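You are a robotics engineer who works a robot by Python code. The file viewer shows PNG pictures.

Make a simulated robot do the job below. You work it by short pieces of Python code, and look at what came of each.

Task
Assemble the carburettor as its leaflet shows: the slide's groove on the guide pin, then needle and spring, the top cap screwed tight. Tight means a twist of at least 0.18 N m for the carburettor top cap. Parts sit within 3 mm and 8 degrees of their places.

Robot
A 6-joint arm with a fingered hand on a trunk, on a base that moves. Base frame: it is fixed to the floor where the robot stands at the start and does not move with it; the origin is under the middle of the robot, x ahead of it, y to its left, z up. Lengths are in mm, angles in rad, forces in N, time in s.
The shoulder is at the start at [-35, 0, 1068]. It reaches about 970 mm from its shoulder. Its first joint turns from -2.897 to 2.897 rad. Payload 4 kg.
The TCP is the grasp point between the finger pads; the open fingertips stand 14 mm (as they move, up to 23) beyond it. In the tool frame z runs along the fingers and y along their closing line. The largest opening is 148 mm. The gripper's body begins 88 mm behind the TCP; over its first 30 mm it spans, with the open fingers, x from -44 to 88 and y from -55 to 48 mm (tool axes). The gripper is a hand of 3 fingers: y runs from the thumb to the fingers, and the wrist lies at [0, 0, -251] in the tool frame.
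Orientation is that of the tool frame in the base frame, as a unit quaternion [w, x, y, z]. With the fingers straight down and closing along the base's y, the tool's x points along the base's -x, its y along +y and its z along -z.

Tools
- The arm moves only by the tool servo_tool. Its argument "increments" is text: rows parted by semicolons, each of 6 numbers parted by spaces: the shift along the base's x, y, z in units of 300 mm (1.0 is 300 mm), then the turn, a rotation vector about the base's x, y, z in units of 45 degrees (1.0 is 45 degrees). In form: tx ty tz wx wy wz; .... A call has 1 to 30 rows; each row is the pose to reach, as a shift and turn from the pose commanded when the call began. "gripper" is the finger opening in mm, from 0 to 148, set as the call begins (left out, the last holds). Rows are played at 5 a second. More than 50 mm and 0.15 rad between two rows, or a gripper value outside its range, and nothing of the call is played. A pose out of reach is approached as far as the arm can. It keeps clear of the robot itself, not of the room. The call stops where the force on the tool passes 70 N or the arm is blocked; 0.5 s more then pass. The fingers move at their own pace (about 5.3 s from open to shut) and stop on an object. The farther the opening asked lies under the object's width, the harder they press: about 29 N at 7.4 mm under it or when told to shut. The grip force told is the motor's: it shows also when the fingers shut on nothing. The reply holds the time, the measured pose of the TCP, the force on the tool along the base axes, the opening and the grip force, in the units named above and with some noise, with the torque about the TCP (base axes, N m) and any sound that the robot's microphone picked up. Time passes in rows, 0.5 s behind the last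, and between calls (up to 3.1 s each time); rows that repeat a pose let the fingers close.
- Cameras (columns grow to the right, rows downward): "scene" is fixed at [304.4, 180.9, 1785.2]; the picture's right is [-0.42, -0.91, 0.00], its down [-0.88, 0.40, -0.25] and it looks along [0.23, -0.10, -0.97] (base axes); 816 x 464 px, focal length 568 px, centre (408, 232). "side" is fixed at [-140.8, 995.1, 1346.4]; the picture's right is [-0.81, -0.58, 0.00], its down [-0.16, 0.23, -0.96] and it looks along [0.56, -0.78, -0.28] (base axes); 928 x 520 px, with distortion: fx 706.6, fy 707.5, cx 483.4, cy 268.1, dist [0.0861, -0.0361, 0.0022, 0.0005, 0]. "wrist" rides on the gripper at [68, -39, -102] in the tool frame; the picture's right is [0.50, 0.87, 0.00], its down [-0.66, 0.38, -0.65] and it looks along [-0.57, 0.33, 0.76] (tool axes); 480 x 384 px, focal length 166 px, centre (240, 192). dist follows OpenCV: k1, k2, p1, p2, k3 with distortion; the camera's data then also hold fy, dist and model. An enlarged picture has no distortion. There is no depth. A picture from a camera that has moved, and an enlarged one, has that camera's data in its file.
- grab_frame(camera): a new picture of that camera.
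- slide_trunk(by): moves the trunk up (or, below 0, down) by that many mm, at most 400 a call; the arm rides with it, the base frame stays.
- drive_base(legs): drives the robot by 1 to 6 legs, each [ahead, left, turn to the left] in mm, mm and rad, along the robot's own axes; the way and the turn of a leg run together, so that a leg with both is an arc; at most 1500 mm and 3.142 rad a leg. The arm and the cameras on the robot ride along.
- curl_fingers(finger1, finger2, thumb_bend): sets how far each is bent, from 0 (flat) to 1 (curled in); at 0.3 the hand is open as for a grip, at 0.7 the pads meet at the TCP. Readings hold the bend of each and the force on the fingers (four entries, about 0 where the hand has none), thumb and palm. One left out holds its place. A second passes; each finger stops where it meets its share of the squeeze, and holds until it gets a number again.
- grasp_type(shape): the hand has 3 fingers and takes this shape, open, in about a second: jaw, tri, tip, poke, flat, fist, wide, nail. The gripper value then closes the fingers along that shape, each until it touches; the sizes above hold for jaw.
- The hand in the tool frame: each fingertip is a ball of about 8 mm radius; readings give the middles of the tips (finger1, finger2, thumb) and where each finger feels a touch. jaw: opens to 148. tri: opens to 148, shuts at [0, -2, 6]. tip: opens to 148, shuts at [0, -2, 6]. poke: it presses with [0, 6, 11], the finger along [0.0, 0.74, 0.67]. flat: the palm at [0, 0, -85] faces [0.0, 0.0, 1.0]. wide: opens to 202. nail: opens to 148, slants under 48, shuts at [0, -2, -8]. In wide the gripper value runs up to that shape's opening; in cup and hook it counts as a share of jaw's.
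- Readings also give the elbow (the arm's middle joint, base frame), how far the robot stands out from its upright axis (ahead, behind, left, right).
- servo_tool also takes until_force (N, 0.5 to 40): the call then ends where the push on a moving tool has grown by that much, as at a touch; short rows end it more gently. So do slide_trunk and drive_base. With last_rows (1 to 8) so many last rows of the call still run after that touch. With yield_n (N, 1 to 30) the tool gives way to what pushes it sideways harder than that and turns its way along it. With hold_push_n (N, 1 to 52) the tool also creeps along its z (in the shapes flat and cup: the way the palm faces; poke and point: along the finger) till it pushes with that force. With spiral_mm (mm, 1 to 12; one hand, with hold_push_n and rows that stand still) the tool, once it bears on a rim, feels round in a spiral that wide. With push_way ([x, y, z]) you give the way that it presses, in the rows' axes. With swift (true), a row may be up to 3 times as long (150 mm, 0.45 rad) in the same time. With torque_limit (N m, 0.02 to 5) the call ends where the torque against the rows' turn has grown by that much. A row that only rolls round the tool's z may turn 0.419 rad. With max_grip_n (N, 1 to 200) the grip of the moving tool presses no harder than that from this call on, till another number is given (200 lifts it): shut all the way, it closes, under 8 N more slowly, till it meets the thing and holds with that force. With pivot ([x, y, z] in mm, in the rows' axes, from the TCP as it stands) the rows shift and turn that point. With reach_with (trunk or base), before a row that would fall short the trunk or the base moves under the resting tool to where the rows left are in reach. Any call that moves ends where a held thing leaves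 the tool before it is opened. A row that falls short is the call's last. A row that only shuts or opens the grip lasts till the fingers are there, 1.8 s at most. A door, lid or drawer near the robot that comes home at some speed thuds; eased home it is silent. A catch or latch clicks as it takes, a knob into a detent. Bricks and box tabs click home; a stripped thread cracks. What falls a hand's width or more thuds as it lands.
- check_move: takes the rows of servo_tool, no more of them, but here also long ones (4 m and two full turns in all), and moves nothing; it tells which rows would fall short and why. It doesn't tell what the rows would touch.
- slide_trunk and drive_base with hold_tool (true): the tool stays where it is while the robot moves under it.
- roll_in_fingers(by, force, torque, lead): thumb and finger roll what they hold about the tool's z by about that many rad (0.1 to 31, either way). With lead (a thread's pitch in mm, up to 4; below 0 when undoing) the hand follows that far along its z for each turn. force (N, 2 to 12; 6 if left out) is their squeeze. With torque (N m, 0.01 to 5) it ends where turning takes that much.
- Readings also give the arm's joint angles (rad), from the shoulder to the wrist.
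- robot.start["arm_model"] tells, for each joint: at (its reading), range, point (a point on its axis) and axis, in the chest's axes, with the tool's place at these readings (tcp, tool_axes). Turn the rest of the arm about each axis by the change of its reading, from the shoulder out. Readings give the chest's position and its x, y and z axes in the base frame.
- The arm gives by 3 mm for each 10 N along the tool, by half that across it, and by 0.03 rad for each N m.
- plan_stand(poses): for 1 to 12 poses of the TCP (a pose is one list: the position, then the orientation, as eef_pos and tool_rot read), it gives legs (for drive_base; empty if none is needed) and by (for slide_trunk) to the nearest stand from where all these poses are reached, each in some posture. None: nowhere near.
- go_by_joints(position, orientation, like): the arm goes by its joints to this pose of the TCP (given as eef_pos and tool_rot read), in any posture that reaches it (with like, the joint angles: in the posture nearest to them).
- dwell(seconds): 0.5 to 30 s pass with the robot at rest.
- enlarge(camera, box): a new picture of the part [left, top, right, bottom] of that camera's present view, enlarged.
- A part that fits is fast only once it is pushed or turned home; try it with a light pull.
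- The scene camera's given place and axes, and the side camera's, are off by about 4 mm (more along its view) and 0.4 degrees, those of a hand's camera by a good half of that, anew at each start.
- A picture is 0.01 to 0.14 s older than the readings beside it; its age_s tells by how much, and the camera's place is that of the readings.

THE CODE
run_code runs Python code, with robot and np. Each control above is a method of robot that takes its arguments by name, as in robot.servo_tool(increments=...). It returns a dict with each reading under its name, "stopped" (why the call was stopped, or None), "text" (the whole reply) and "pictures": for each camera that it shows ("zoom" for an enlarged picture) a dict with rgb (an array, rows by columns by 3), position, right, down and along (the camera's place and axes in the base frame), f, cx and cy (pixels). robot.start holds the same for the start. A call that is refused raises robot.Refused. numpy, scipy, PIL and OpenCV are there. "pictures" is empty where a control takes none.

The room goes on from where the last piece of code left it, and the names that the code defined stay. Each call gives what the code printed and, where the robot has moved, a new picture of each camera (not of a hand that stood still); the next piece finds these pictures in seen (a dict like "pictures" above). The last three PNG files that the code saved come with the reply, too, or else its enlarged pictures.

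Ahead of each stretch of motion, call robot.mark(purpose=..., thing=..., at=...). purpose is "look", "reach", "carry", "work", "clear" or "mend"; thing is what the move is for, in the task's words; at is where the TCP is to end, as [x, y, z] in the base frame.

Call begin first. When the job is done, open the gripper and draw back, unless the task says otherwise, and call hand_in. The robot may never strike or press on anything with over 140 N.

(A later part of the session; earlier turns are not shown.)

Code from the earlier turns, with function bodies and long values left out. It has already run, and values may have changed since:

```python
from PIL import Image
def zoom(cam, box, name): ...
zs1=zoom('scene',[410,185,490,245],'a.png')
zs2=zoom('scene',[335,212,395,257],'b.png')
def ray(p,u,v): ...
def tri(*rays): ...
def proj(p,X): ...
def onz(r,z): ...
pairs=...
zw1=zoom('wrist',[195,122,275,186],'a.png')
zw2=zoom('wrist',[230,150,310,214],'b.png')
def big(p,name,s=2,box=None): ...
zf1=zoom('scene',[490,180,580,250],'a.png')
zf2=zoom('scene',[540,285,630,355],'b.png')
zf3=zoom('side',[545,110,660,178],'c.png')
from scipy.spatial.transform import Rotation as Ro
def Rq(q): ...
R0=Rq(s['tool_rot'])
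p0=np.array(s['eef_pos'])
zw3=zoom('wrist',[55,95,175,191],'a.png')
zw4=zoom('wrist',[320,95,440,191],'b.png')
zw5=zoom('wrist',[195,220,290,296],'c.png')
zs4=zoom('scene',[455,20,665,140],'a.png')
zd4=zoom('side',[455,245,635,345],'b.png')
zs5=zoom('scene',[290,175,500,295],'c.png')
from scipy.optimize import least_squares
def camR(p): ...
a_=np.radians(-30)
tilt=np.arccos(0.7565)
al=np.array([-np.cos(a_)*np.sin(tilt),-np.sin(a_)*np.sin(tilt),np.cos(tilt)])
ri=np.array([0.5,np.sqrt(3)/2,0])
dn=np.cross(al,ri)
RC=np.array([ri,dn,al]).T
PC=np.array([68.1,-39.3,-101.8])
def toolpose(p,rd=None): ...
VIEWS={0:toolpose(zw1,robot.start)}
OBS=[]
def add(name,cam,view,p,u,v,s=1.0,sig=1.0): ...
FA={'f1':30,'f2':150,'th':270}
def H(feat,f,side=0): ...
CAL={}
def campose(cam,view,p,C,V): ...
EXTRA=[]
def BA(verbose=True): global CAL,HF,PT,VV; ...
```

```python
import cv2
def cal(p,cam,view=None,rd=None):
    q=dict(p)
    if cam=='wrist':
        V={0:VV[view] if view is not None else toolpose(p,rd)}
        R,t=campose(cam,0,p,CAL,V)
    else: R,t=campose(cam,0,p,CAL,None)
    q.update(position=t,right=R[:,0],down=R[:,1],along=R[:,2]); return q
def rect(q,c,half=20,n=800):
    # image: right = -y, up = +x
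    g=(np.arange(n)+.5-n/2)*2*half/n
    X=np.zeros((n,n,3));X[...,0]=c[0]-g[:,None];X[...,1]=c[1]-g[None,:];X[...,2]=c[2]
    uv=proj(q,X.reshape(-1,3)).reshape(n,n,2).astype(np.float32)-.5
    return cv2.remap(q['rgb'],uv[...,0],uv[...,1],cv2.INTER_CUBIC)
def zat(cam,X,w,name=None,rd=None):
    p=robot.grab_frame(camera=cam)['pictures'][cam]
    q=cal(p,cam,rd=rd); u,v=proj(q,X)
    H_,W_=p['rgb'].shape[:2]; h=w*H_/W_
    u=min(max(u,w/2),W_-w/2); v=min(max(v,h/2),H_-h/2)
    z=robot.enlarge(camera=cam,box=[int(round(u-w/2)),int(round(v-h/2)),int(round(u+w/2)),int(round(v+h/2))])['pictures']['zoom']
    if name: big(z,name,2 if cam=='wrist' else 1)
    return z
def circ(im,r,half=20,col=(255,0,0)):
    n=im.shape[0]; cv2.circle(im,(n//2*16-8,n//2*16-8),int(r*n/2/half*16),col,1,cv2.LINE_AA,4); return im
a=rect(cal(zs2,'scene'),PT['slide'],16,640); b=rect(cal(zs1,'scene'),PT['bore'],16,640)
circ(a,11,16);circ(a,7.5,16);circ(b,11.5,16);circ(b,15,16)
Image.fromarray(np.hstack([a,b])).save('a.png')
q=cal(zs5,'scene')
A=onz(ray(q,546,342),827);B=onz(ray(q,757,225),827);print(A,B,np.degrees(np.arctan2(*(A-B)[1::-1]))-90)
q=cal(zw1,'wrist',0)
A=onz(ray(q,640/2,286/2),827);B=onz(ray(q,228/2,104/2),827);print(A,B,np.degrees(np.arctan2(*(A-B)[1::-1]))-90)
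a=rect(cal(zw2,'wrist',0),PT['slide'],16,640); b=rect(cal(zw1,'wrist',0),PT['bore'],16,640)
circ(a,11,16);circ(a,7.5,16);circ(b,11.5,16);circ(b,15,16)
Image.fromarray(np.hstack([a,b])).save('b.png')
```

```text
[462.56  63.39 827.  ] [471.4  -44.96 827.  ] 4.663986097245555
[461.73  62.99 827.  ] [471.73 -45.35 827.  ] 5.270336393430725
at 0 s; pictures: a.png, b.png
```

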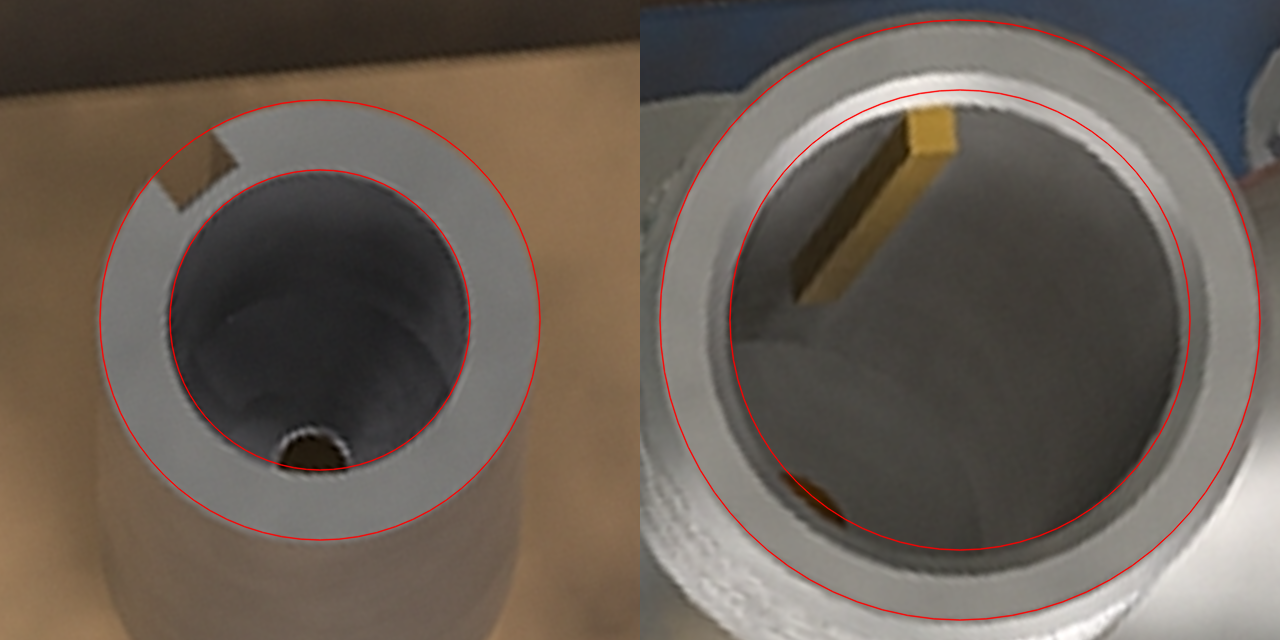

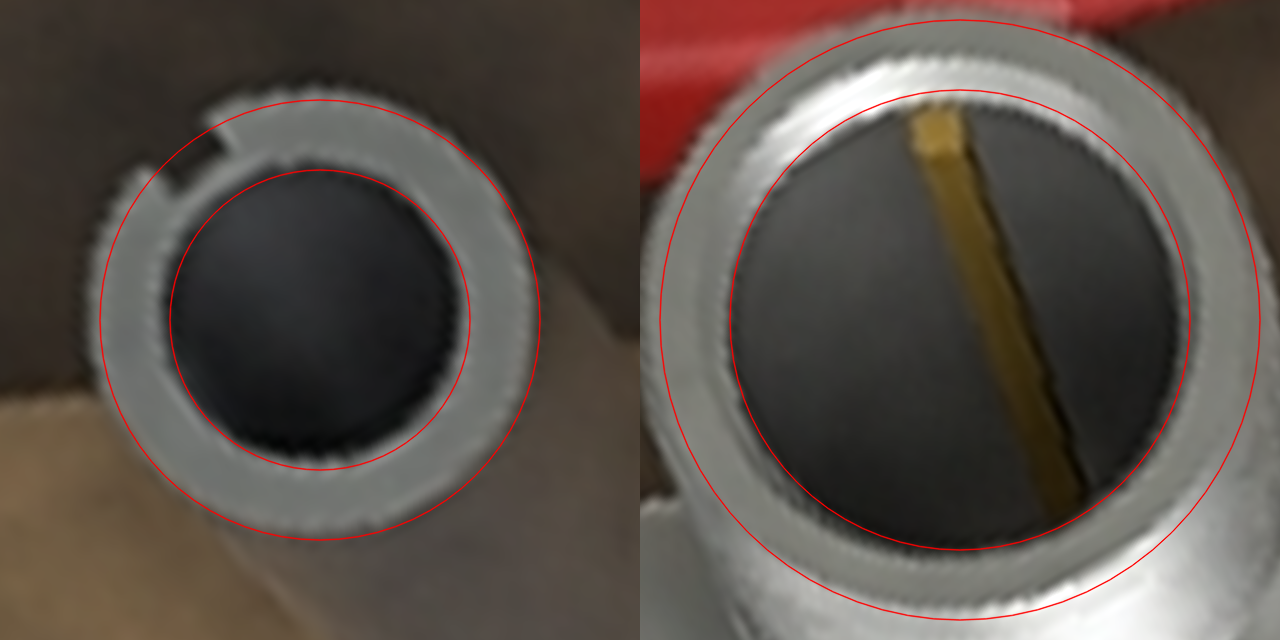

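```python
from math import comb
RD=np.diag([-1.,1,-1])
def Ryaw(deg): return Ro.from_euler('z',deg,degrees=True).as_matrix()@RD
last=robot.start
CUR=[VIEWS[0][0],VIEWS[0][1]]
def upd(r,show=True):
    global last
    last=r
    if 'wrist' in r.get('pictures',{}):
        R,t=toolpose(r['pictures']['wrist'],r)
    else: R,t=Rq(r['tool_rot']),np.array(r['eef_pos'])
    CUR[0],CUR[1]=R,t
    if show:
        print(r['text']); print('pose',t,'rot(zyx deg)',Ro.from_matrix(R@RD.T).as_euler('zyx',degrees=True))
    return r
def rows_txt(rows): return '; '.join(' '.join('%.5f'%v for v in list(np.array(d)/300)+list(np.array(w)/(np.pi/4))) for d,w in rows)
def path(ctrl,R,n,rot_end=1.0,rot_start=0.0):
    p0=CUR[1]; pts=[p0]+[np.array(c,float) for c in ctrl]; m=len(pts)-1
    ts=np.linspace(0,1,400)
    B=sum(comb(m,i)*((1-ts)**(m-i)*ts**i)[:,None]*pts[i] for i in range(m+1))
    L=np.r_[0,np.cumsum(np.linalg.norm(np.diff(B,axis=0),axis=1))]
    w=Ro.from_matrix(R@CUR[0].T).as_rotvec() if R is not None else np.zeros(3)
    rows=[]
    for k in range(1,n+1):
        u=k/n; s=u*u*(3-2*u)
        p=np.array([np.interp(s*L[-1],L,B[:,j]) for j in range(3)])
        ur=min(1,max(0,(u-rot_start)/(rot_end-rot_start))); sr=ur*ur*(3-2*ur)
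        rows.append((p-p0,w*sr))
    return rows
S=PT['slide']
tgt=np.array([S[0],S[1],905.])
rows=path([[S[0]-20,S[1]-20,1080],tgt],Ryaw(49.4),20,0.9)
print(robot.check_move(increments=rows_txt(rows))['text'])
robot.mark(purpose='reach',thing='slide',at=[float(S[0]),float(S[1]),866.])
r=upd(robot.servo_tool(increments=rows_txt(rows),gripper=40))
```

```text
every row is in reach
fingertips at the last pose, as now bent (base frame): [[470.0, 140.0, 899.0], [562.0, 248.0, 899.0], [609.0, 114.0, 899.0]]
time: 4.5
eef_pos: [547.4, 167.3, 904.3]
tool_rot: [-0.003, -0.419, 0.908, 0.002]
force: [-0.1, -0.5, 0.5]
wrist_torque: [0.0, -0.01, -0.03]
grip_width: 41.1
grip_force: 0.0
shape: jaw
bend: [0.59, 0.59, 0.59]
finger forces: [0.1, 0.0, 0.1, 0.0, 0.1, 0.0]
fingertips: [[23.9, 13.7, 6.5], [-24.0, 14.4, 6.3], [-0.6, -27.5, 5.9]]
joint angles: [-0.291, 0.628, 0.0, 1.332, -0.056, 1.025, -2.117]
elbow: [250.2, 72.9, 1302.9]
joints allow a turn about the tool's z of: [5.061, -0.873]
trunk travel left (down, up): [-220.0, 97.0]
robot x, y, heading: [1.0, 2.8, -0.003]
stands out: [606.0, 304.0, 351.0, 260.0]
chest position: [-64.4, -0.2, 1072.7]
chest axes: [[0.9853, 0.0, -0.1709], [0.0, 1.0, 0.0], [0.1709, 0.0, 0.9853]]
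pose [547.4 167.3 904.3] rot(zyx deg) [49.54  0.41  0.06]
at 4 s; pictures: scene, wrist, side
```

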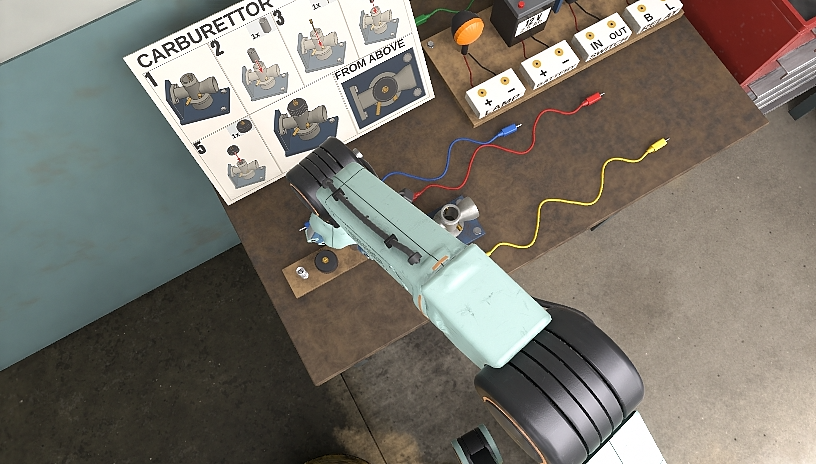

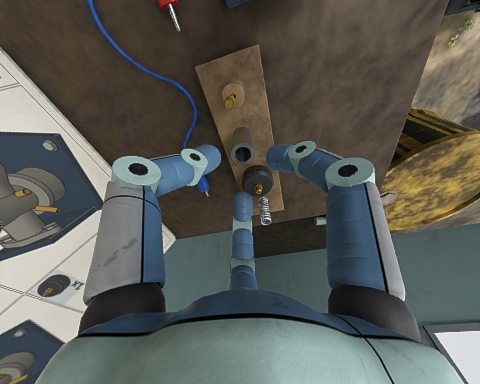

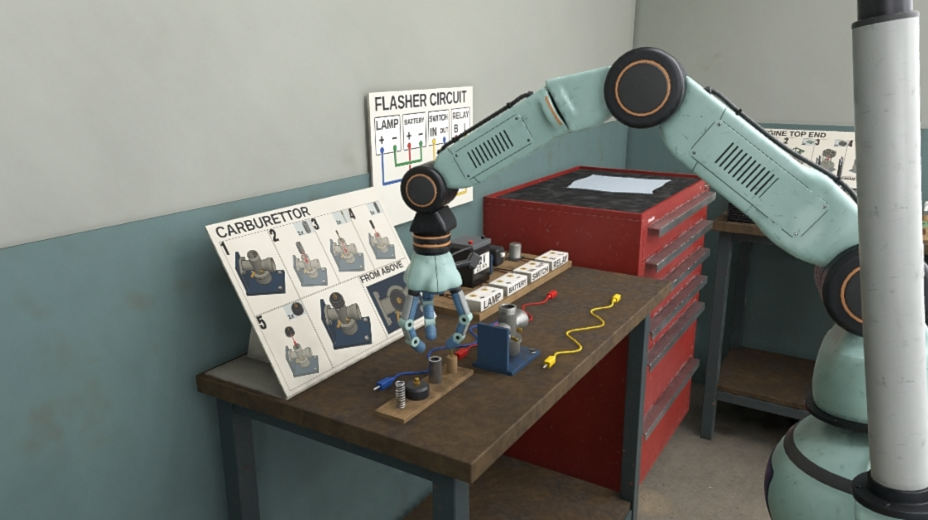

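```python
print(r['pictures'].keys())
w1a=zoom('wrist',[200,70,280,134],'a.png');big(w1a,'a.png')
w1b=zoom('wrist',[205,135,285,199],'b.png');big(w1b,'b.png')
d1a=zoom('side',[370,305,500,378],'c.png')
print(toolpose(w1a),toolpose(seen['wrist']))
for k in ('hold','needle'): print(k,2*proj(cal(w1a,'wrist',rd=r),PT[k]))
for k in ('slide','captip'): print(k,2*proj(cal(w1b,'wrist',rd=r),PT[k]))
R1,t1=toolpose(w1a,r)
print(Ro.from_matrix(R1@RD.T).as_euler('zyx',degrees=True))
for t in r['fingertips']: print(proj(cal(d1a,'side'),t1+R1@t))
```

```text
dict_keys([])
(array([[-0.65, -0.76, -0.  ],
       [-0.76,  0.65, -0.  ],
       [ 0.  ,  0.  , -1.  ]]), array([547.12, 168.01, 903.02])) (array([[-0.65, -0.76, -0.  ],
       [-0.76,  0.65, -0.  ],
       [ 0.  ,  0.  , -1.  ]]), array([547.12, 168.01, 903.02]))
hold [401.18 318.37]
needle [346.72 412.04]
slide [456.83 232.76]
captip [647.31 684.05]
[49.42  0.19 -0.1 ]
[568.81 276.5 ]
[361.47 296.97]
[432.04 217.99]
at 4 s; pictures: a.png, b.png, c.png
```

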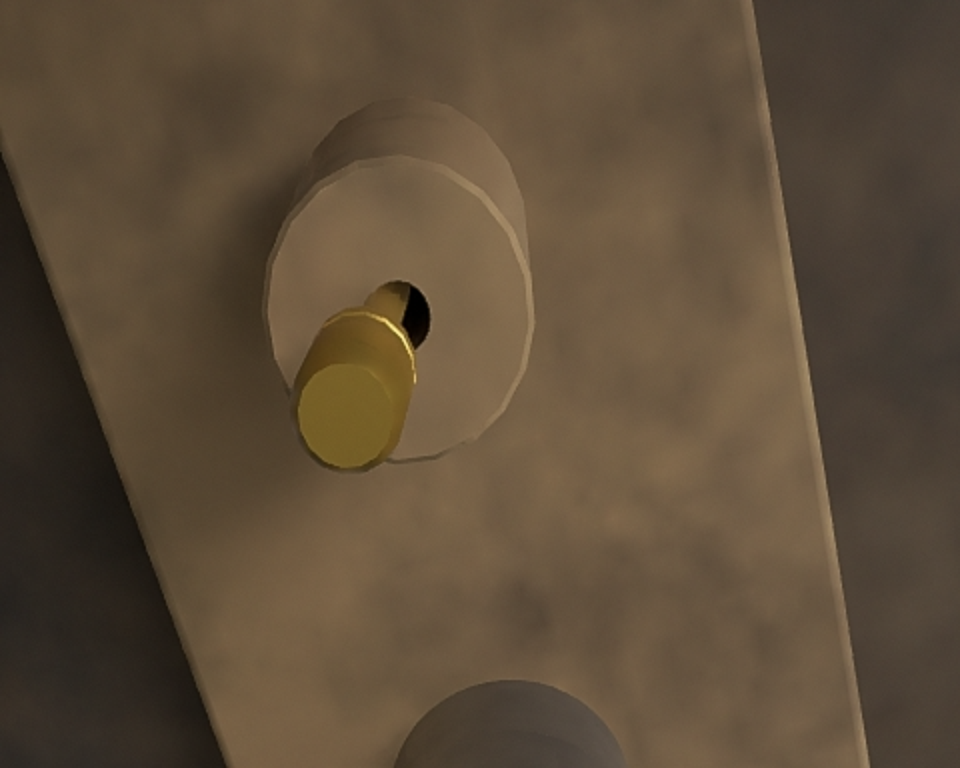

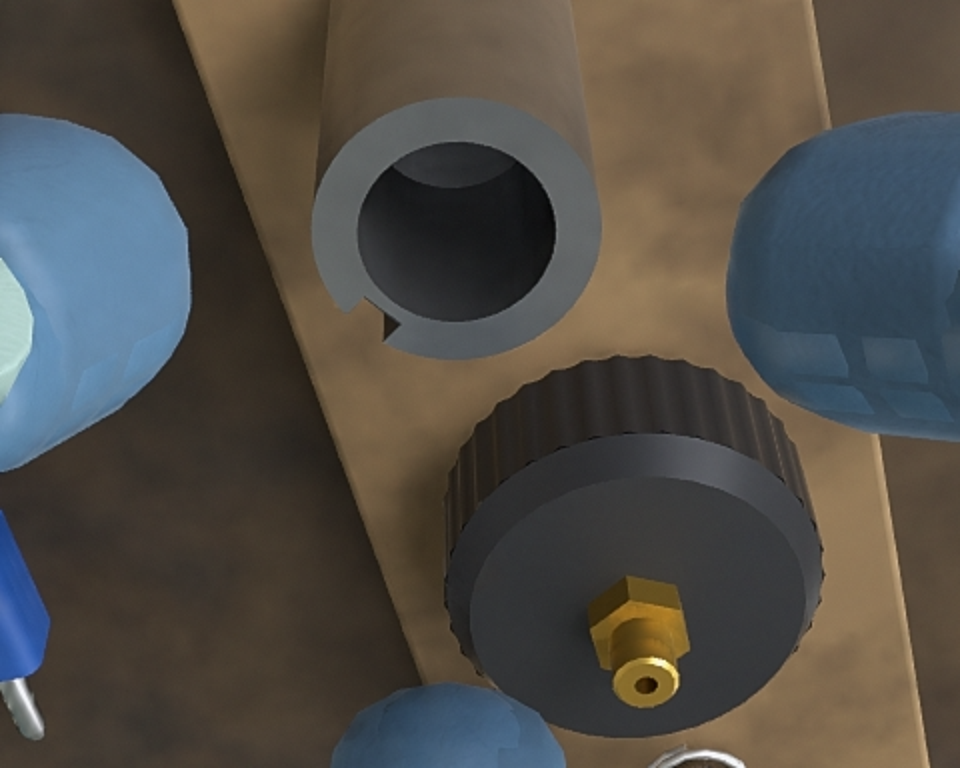

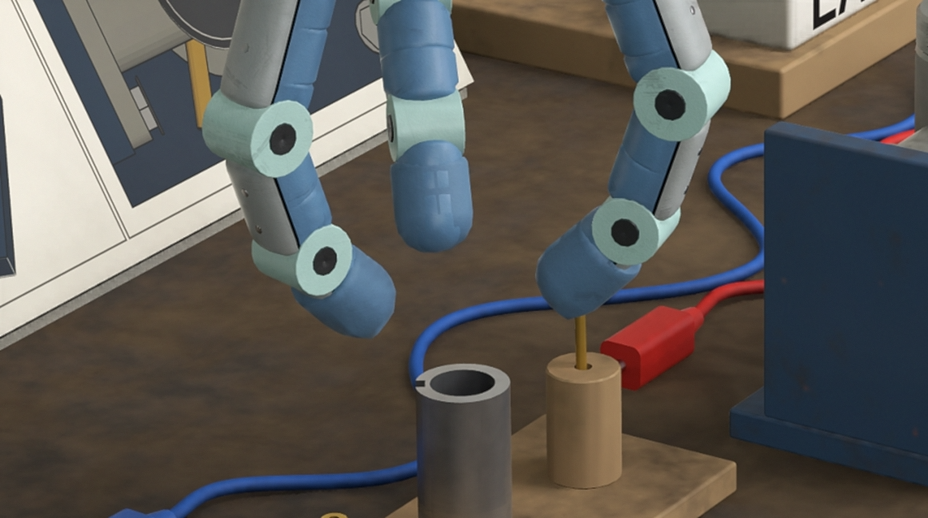

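```python
VIEWS[1]=toolpose(w1a,r)
add('hold','wrist',1,w1a,401,316,2,1);add('needle','wrist',1,w1a,346.5,415.5,2,1)
add('slide','wrist',1,w1b,457,235,2,1);add('captip','wrist',1,w1b,646.5,685,2,1)
add(H('d1b','f2',1),'side',1,d1a,283,139);add(H('d2b','f2',1),'side',1,d1a,324.5,261)
add(H('d1b','f1',1),'side',1,d1a,669,104);add(H('d2b','f1',1),'side',1,d1a,624.5,232.5)
OBS[-4]=(H('d1b','f2',-1),)+OBS[-4][1:];OBS[-3]=(H('d2b','f2',-1),)+OBS[-3][1:]
w1c=zoom('wrist',[110,120,220,208],'a.png');big(w1c,'a.png')
w1d=zoom('wrist',[250,130,375,230],'b.png');big(w1d,'b.png')
q=cal(w1b,'wrist',rd=r)
a=rect(q,PT['slide'],16,640);circ(a,11,16);circ(a,7.5,16);Image.fromarray(a).save('c.png')
pts=[onz(ray(q,u/2,v/2),PT['slide'][2]) for u,v in [(346,313),(364,297),(403,324),(384,342),(457,235)]]
m=np.mean(pts[:4],axis=0)-pts[4];print(np.degrees(np.arctan2(m[1],m[0])))
```

```text
38.331635552080314
at 4 s; pictures: a.png, b.png, c.png
```

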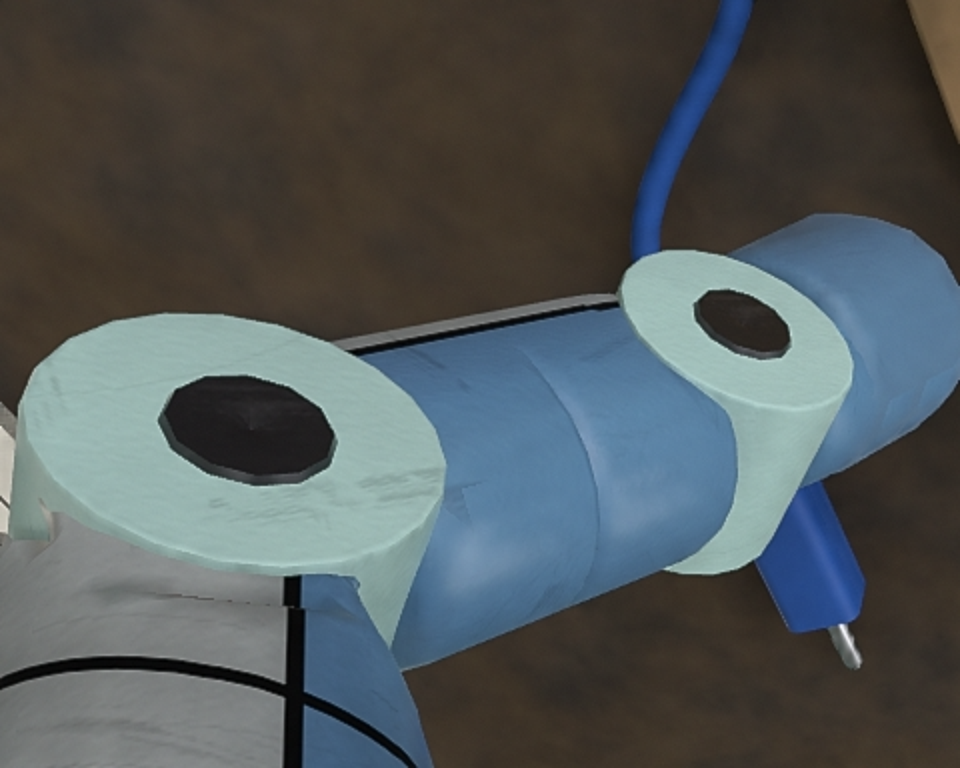

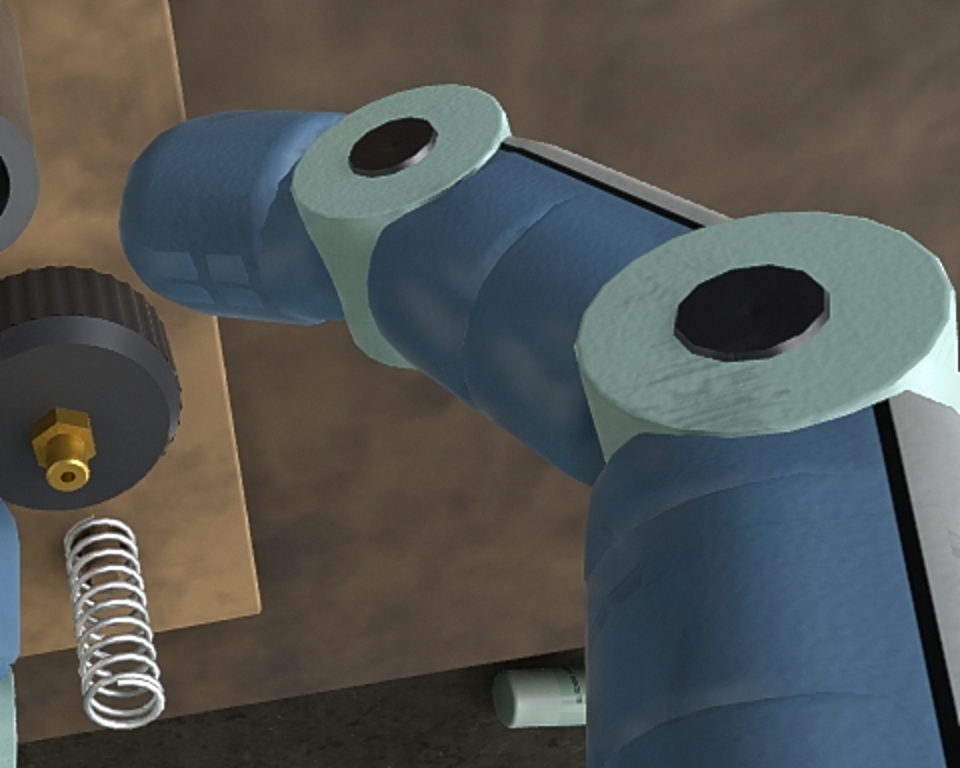

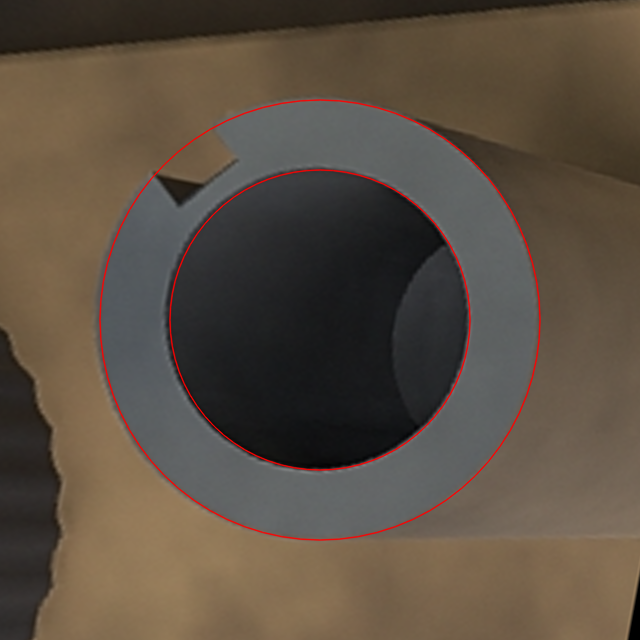

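```python
add(H('d2b','th',1),'wrist',1,w1c,744,321,2,1.5);add(H('d1b','th',1),'wrist',1,w1c,251,425,2,1.5)
add(H('d2b','f1',-1),'wrist',1,w1d,391,144,2,1.5);add(H('d1b','f1',-1),'wrist',1,w1d,748,308,2,1.5)
add('spring','wrist',1,w1d,124,700,2,2)
BA()
```

```text
cost 125.13385376534872 98
scene [ 3.77 -1.47  7.06] [ 0.05 -0.08  0.04]
side [ 1.74  1.96 -1.97] [-0.15 -0.04 -0.1 ]
wrist [-2.18  2.27  3.51] [-0.16 -0.02 -0.2 ]
view 0 [-0.04  0.11  0.05  0.13  0.01 -0.14]
view 1 [ 0.07 -0.06 -0.01 -0.08  0.19  0.07]
board1 [521.18  94.52 826.78] [0.59 0.57 1.23]
bolt [480.79 -33.94 831.24] [0.69 0.65 1.44]
bore [506.48  12.01 922.58] [0.42 0.4  1.01]
captip [537.33 223.18 857.54] [0.37 0.45 0.95]
hold [546.41 121.5  855.39] [0.37 0.37 1.01]
lm [ 703.77 -195.83  859.52] [0.91 0.79 1.4 ]
lp [ 699.28 -147.92  859.92] [0.84 0.7  1.33]
needle [548.41 120.49 883.31] [0.36 0.36 0.99]
plate [471.49 -45.15 827.21] [0.69 0.67 1.46]
sin [ 720.16 -378.83  859.7 ] [1.24 1.31 1.71]
slide [546.55 166.59 867.68] [0.37 0.41 0.96]
spring [533.54 265.82 867.39] [0.49 0.58 1.04]
{'d1': array([ 66.6 ,   9.17, -47.35]), 'd1b': array([ 55.58,   9.78, -42.15]), 'd2': array([ 78.32,   8.58, -15.6 ]), 'd2b': array([42.92,  6.43, -8.75]), 's1': array([ 55.62,  10.  , -79.56]), 's2': array([ 64.17,  10.  , -67.04]), 's3': array([ 78.55,  10.  , -39.  ]), 's4': array([ 81.98,  10.  , -29.46]), 'tip': array([82.15, 10.  ,  5.84])}
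  res ('H', 'd2', 'th', 1) wrist 0 [2.27 0.82]
  res ('H', 'd1', 'th', 1) wrist 0 [-2.76  0.31]
  res ('H', 'd2b', 'th', 1) wrist 1 [-22.11 -15.31]
  res ('H', 'd1b', 'th', 1) wrist 1 [8.32 0.98]
  res ('H', 'd2b', 'f1', -1) wrist 1 [-2.53  8.08]
  res ('H', 'd1b', 'f1', -1) wrist 1 [ 4.33 -0.89]
at 4 s; pictures: none, as the robot has not moved
```

```python
OBS[:]=[o for o in OBS if not(o[2]==1 and not isinstance(o[0],str) and o[0][2]=='th')]
BA()
LOG=[]
def upd(r,show=True):
    global last
    last=r
    p=robot.grab_frame(camera='wrist')['pictures']['wrist']
    Rc,tc=toolpose(p); Rr=Rq(r['tool_rot']); tr=np.array(r['eef_pos'])
    LOG.append((Rc,tc,Rr,tr))
    CUR[0],CUR[1]=Rc,(tc+tr)/2
    if show:
        print('\n'.join(l for l in r['text'].split('\n') if not l.startswith(('elbow','trunk','robot x','stands','chest','shape'))))
        print('cam pose',tc,Ro.from_matrix(Rc@RD.T).as_euler('zyx',degrees=True),'| read',Ro.from_matrix(Rr@RD.T).as_euler('zyx',degrees=True))
    return r
upd(r,False)
S=PT['slide']
tgt=np.array([S[0],S[1],S[2]-1.5])
robot.mark(purpose='reach',thing='slide',at=[float(v) for v in tgt])
r=upd(robot.servo_tool(increments=rows_txt(path([tgt],Ryaw(49.4),5)),gripper=31))
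```

```text
cost 21.525668096679958 94
scene [ 3.83 -1.83  6.83] [ 0.02 -0.09  0.05]
side [ 1.7   2.   -2.41] [-0.15 -0.04 -0.12]
wrist [-2.34  2.29  3.4 ] [-0.15  0.03 -0.17]
view 0 [-0.03  0.02 -0.01 -0.19 -0.14 -0.14]
view 1 [ 0.05  0.03  0.06 -0.1   0.36 -0.09]
board1 [521.07  94.65 826.53] [0.59 0.57 1.2 ]
bolt [480.66 -33.87 830.99] [0.69 0.65 1.42]
bore [506.42  12.06 922.35] [0.41 0.4  1.  ]
captip [537.25 223.39 857.37] [0.37 0.43 0.93]
hold [546.37 121.6  855.1 ] [0.37 0.37 0.98]
lm [ 703.69 -195.8   859.23] [0.91 0.78 1.39]
lp [ 699.21 -147.89  859.62] [0.83 0.7  1.32]
needle [548.41 120.59 883.02] [0.36 0.36 0.96]
plate [471.35 -45.08 826.96] [0.69 0.66 1.44]
sin [ 720.01 -378.77  859.42] [1.24 1.3  1.71]
slide [546.51 166.76 867.46] [0.37 0.39 0.94]
spring [533.46 266.04 867.22] [0.49 0.56 1.02]
{'d1': array([ 66.65,   9.17, -47.36]), 'd1b': array([ 55.19,   9.26, -41.53]), 'd2': array([ 78.38,   8.6 , -15.6 ]), 'd2b': array([44.06,  8.38, -9.27]), 's1': array([ 55.64,  10.  , -79.66]), 's2': array([ 64.2 ,  10.  , -67.08]), 's3': array([ 78.59,  10.  , -39.03]), 's4': array([ 82.03,  10.  , -29.47]), 'tip': array([82.16, 10.  ,  5.85])}
  res ('H', 'd2', 'th', 1) wrist 0 [2.51 0.89]
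  res ('H', 'd1', 'th', 1) wrist 0 [-2.14  0.46]
time: 5.9
eef_pos: [546.9, 167.4, 866.2]
tool_rot: [0.003, -0.419, 0.908, 0.0]
force: [0.7, -0.1, -1.4]
wrist_torque: [-0.01, -0.01, 0.0]
grip_width: 31.3
grip_force: 0.0
bend: [0.62, 0.62, 0.61]
finger forces: [0.1, 0.0, 0.0, 0.0, 0.0, 0.1]
fingertips: [[19.6, 11.9, 6.3], [-19.4, 13.0, 6.5], [0.1, -24.1, 5.5]]
joint angles: [-0.288, 0.665, 0.0, 1.372, -0.058, 0.934, -2.115]
joints allow a turn about the tool's z of: [5.061, -0.873]
cam pose [545.44 167.51 866.95] [49.41 -0.38  0.19] | read [49.54 -0.31  0.14]
at 6 s; pictures: scene, wrist, side
```

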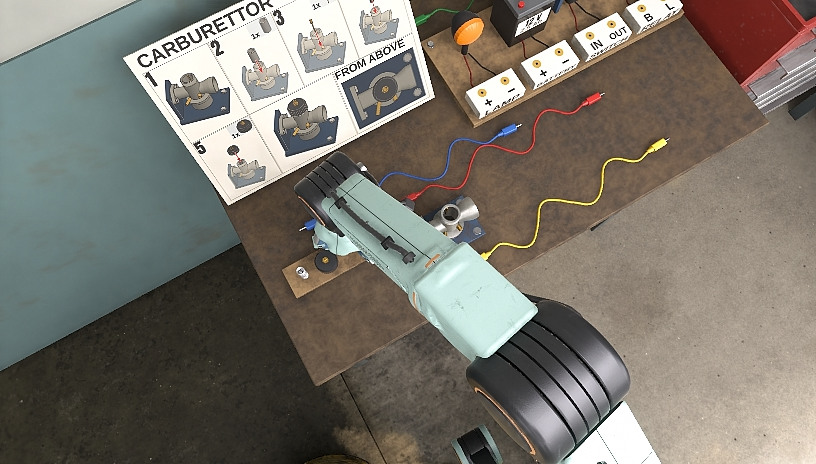

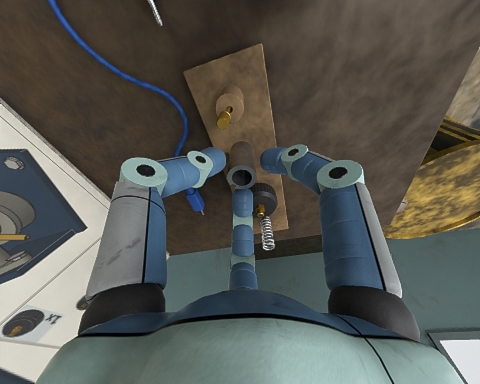

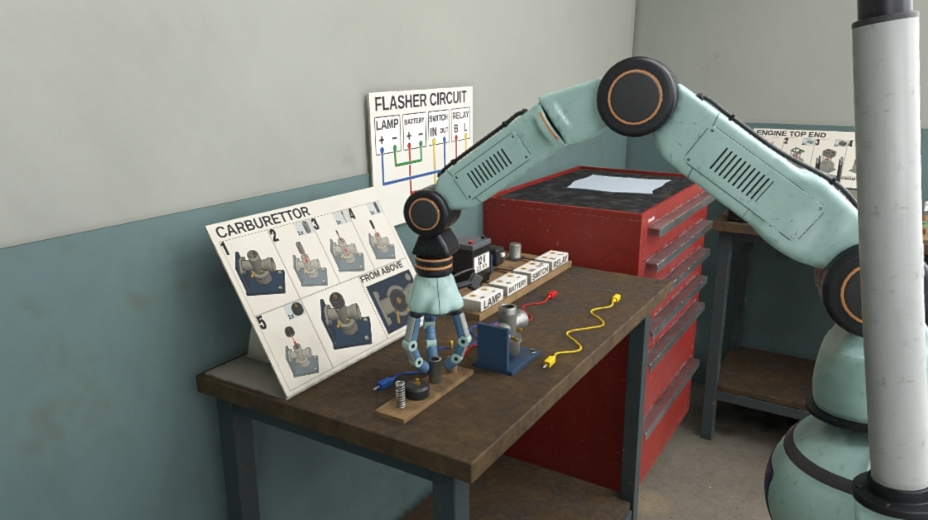

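```python
w2a=zoom('wrist',[202,140,282,204],'a.png');big(w2a,'a.png')
w2b=zoom('wrist',[190,80,270,144],'b.png');big(w2b,'b.png')
d2a=zoom('side',[385,335,485,391],'c.png')
q=cal(w2a,'wrist',rd=r)
print(2*proj(q,PT['slide']),2*proj(cal(w2a,'wrist'),PT['slide']))
R,t=toolpose(w2a,r); ax=t+R[:,2]*(PT['slide'][2]-t[2])/R[2,2]; print('axis',ax,2*proj(q,ax))
for k in ('hold','needle'): print(k,2*proj(cal(w2b,'wrist',rd=r),PT[k]),2*proj(cal(w2b,'wrist'),PT[k]))
```

```text
[485.12 469.56] [473.36 466.88]
axis [546.16 167.45 867.46] [492.48 477.61]
hold [482.   361.78] [468.46 361.25]
needle [393.61 540.47] [376.93 539.09]
at 6 s; pictures: a.png, b.png, c.png
```

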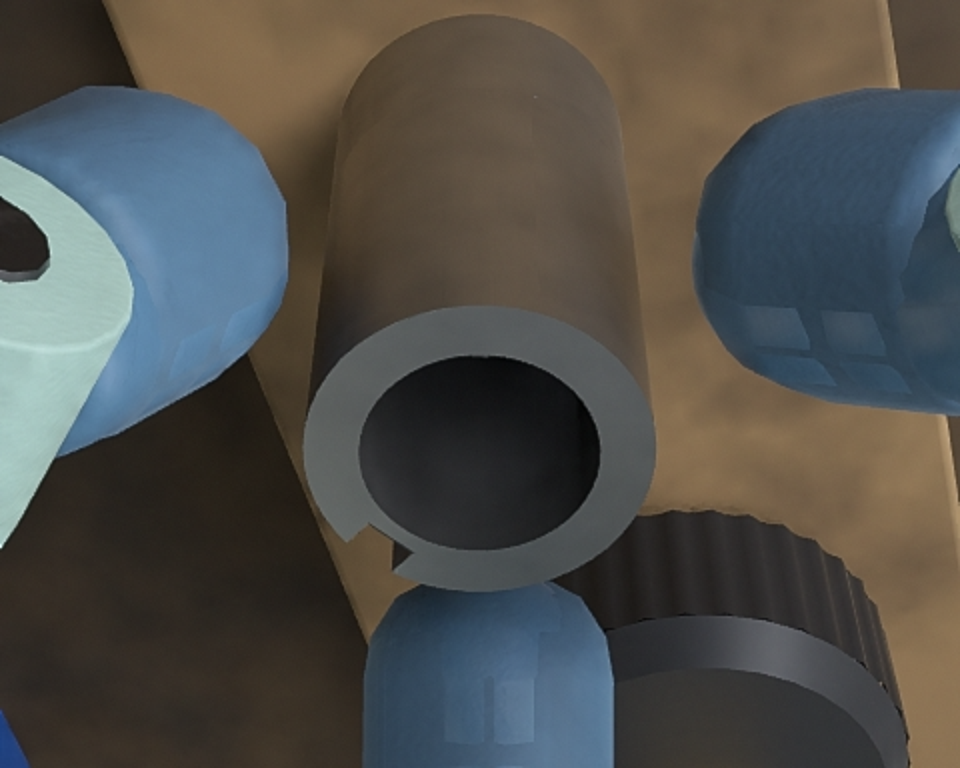

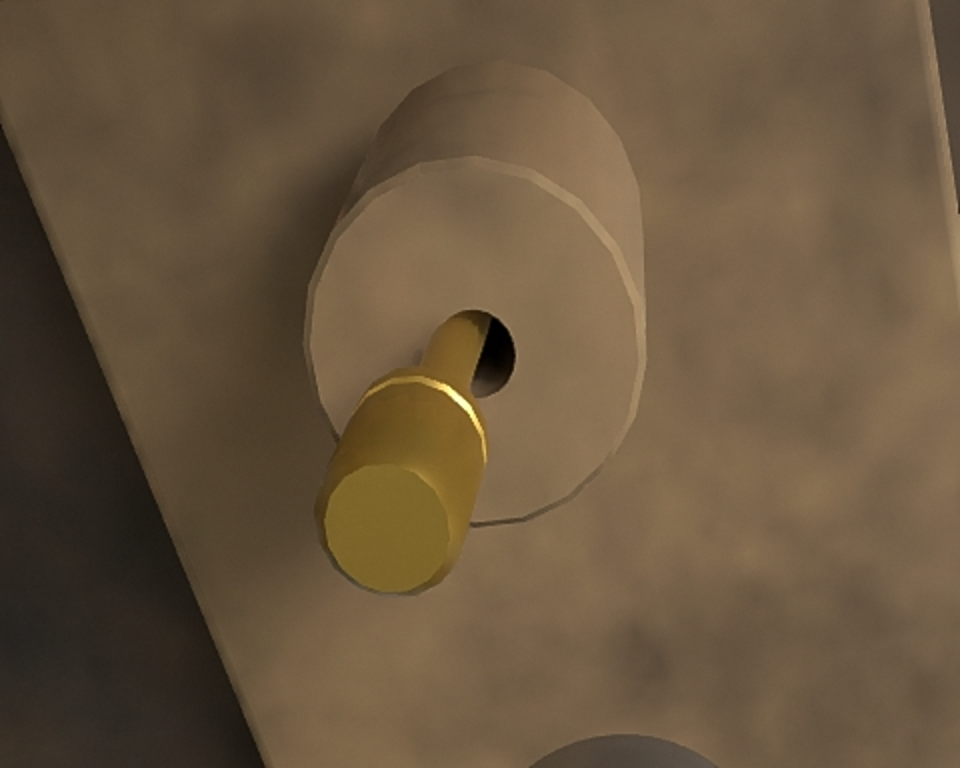

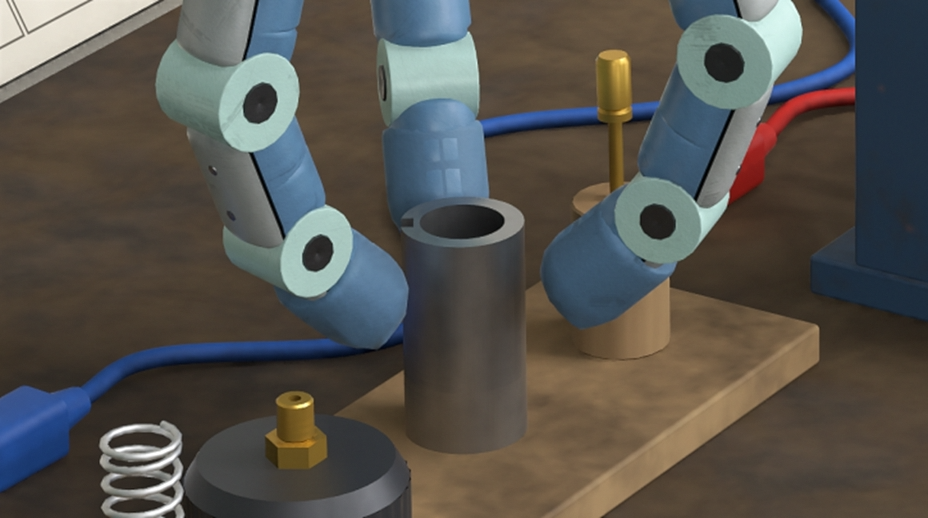

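```python
VIEWS[2]=toolpose(w2a,r)
add('slide','wrist',2,w2a,480,456.5,2,1);add('hold','wrist',2,w2b,477,353.5,2,1);add('needle','wrist',2,w2b,387.5,528,2,1)
add(H('d1c','f2',-1),'side',2,d2a,260,102.5);add(H('d2c','f2',-1),'side',2,d2a,317.5,253)
add(H('d1c','f1',1),'side',2,d2a,723.5,62);add(H('d2c','f1',1),'side',2,d2a,657,222)
BA()
for v in VV: print(v,VV[v][1],Ro.from_matrix(VV[v][0]@RD.T).as_euler('zyx',degrees=True))
```

```text
cost 23.369134289925427 104
scene [ 3.54 -1.7   6.56] [ 0.03 -0.06  0.05]
side [ 1.69  2.07 -2.95] [-0.16 -0.04 -0.13]
wrist [-2.3   2.32  3.32] [-0.14  0.01 -0.17]
view 0 [-0.05 -0.04 -0.05 -0.23 -0.1  -0.19]
view 1 [ 0.17 -0.1  -0.21 -0.22  0.36 -0.07]
view 2 [-0.09  0.19  0.32 -0.04  0.05 -0.02]
board1 [521.19  94.44 826.15] [0.54 0.52 1.19]
bolt [480.75 -34.16 830.63] [0.65 0.62 1.4 ]
bore [506.52  11.84 922.06] [0.37 0.35 0.98]
captip [537.38 223.28 857.  ] [0.3  0.37 0.91]
hold [546.52 121.45 854.77] [0.29 0.29 0.96]
lm [ 704.02 -196.29  858.81] [0.85 0.73 1.36]
lp [ 699.53 -148.32  859.21] [0.77 0.64 1.29]
needle [548.55 120.43 882.69] [0.28 0.29 0.94]
plate [471.43 -45.38 826.61] [0.65 0.63 1.42]
sin [ 720.43 -379.53  858.98] [1.18 1.22 1.68]
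slide [546.67 166.57 866.99] [0.28 0.33 0.9 ]
spring [533.59 265.95 866.85] [0.44 0.51 1.  ]
{'d1': array([ 66.69,   9.17, -47.39]), 'd1b': array([ 55.22,   9.24, -41.51]), 'd1c': array([ 52.06,   9.79, -41.42]), 'd2': array([ 78.43,   8.6 , -15.6 ]), 'd2b': array([44.08,  8.36, -9.21]), 'd2c': array([39.69,  9.08, -9.6 ]), 's1': array([ 55.68,  10.  , -79.67]), 's2': array([ 64.24,  10.  , -67.12]), 's3': array([ 78.63,  10.  , -39.06]), 's4': array([ 82.07,  10.  , -29.5 ]), 'tip': array([82.17, 10.  ,  5.86])}
  res ('H', 'd2', 'th', 1) wrist 0 [2.67 0.97]
  res ('H', 'd1', 'th', 1) wrist 0 [-2.06  0.43]
0 [ 343.97  -30.72 1195.35] [-0.02 -0.02 -0.04]
1 [547.43 167.55 903.45] [49.42  0.21 -0.11]
2 [546.07 167.65 866.89] [49.41 -0.38  0.18]
at 6 s; pictures: none, as the robot has not moved
```

```python
CUR[0],CUR[1]=VV[2]
S=PT['slide']; tgt=np.array([S[0],S[1],865.8])
r=upd(robot.servo_tool(increments=rows_txt(path([tgt],Ryaw(49.4),1))))
HOLD='0 0 0 0 0 0'
r=upd(robot.servo_tool(increments=HOLD,gripper=0,max_grip_n=7.5))
w3a=zoom('wrist',[202,140,282,204],'a.png');big(w3a,'a.png')
w3b=zoom('wrist',[190,80,270,144],'b.png');big(w3b,'b.png')
d3a=zoom('side',[385,335,485,391],'c.png')
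```

```text
time: 6.3
eef_pos: [545.9, 165.7, 869.7]
tool_rot: [-0.003, -0.419, 0.908, 0.001]
force: [0.1, 0.3, 1.1]
wrist_torque: [-0.01, -0.01, 0.01]
grip_width: 31.3
grip_force: 0.2
bend: [0.62, 0.62, 0.61]
finger forces: [0.1, 0.0, 0.0, 0.1, 0.0, 0.1]
fingertips: [[19.6, 11.9, 6.3], [-19.4, 13.0, 6.5], [0.1, -24.1, 5.5]]
joint angles: [-0.284, 0.672, 0.0, 1.356, -0.058, 0.953, -2.119]
joints allow a turn about the tool's z of: [5.061, -0.873]
cam pose [545.75 165.78 867.83] [49.5   0.28 -0.07] | read [49.54  0.36 -0.04]
time: 7.6
eef_pos: [545.7, 165.7, 869.2]
tool_rot: [-0.004, -0.419, 0.908, 0.001]
force: [0.9, -0.6, -0.8]
mean force: [-0.08, 0.09, 0.05]
wrist_torque: [0.0, 0.03, 0.01]
grip_width: 19.0
grip_force: 4.9
bend: [0.66, 0.65, 0.64]
finger forces: [5.0, 5.2, 0.1, 0.1, 4.7, 0.0]
fingertips: [[13.8, 7.6, 6.4], [-13.6, 7.8, 5.5], [0.2, -17.1, 4.7]]
touch: [[8.9, 5.0, 6.4], [-9.3, 4.7, 5.6], [-0.8, -11.3, 4.8]]
joint angles: [-0.284, 0.674, 0.0, 1.358, -0.058, 0.953, -2.119]
joints allow a turn about the tool's z of: [5.061, -0.873]
cam pose [545.51 165.86 867.31] [49.51  0.29 -0.09] | read [49.54  0.46 -0.09]
at 8 s; pictures: scene, wrist, side, a.png, b.png, c.png
```

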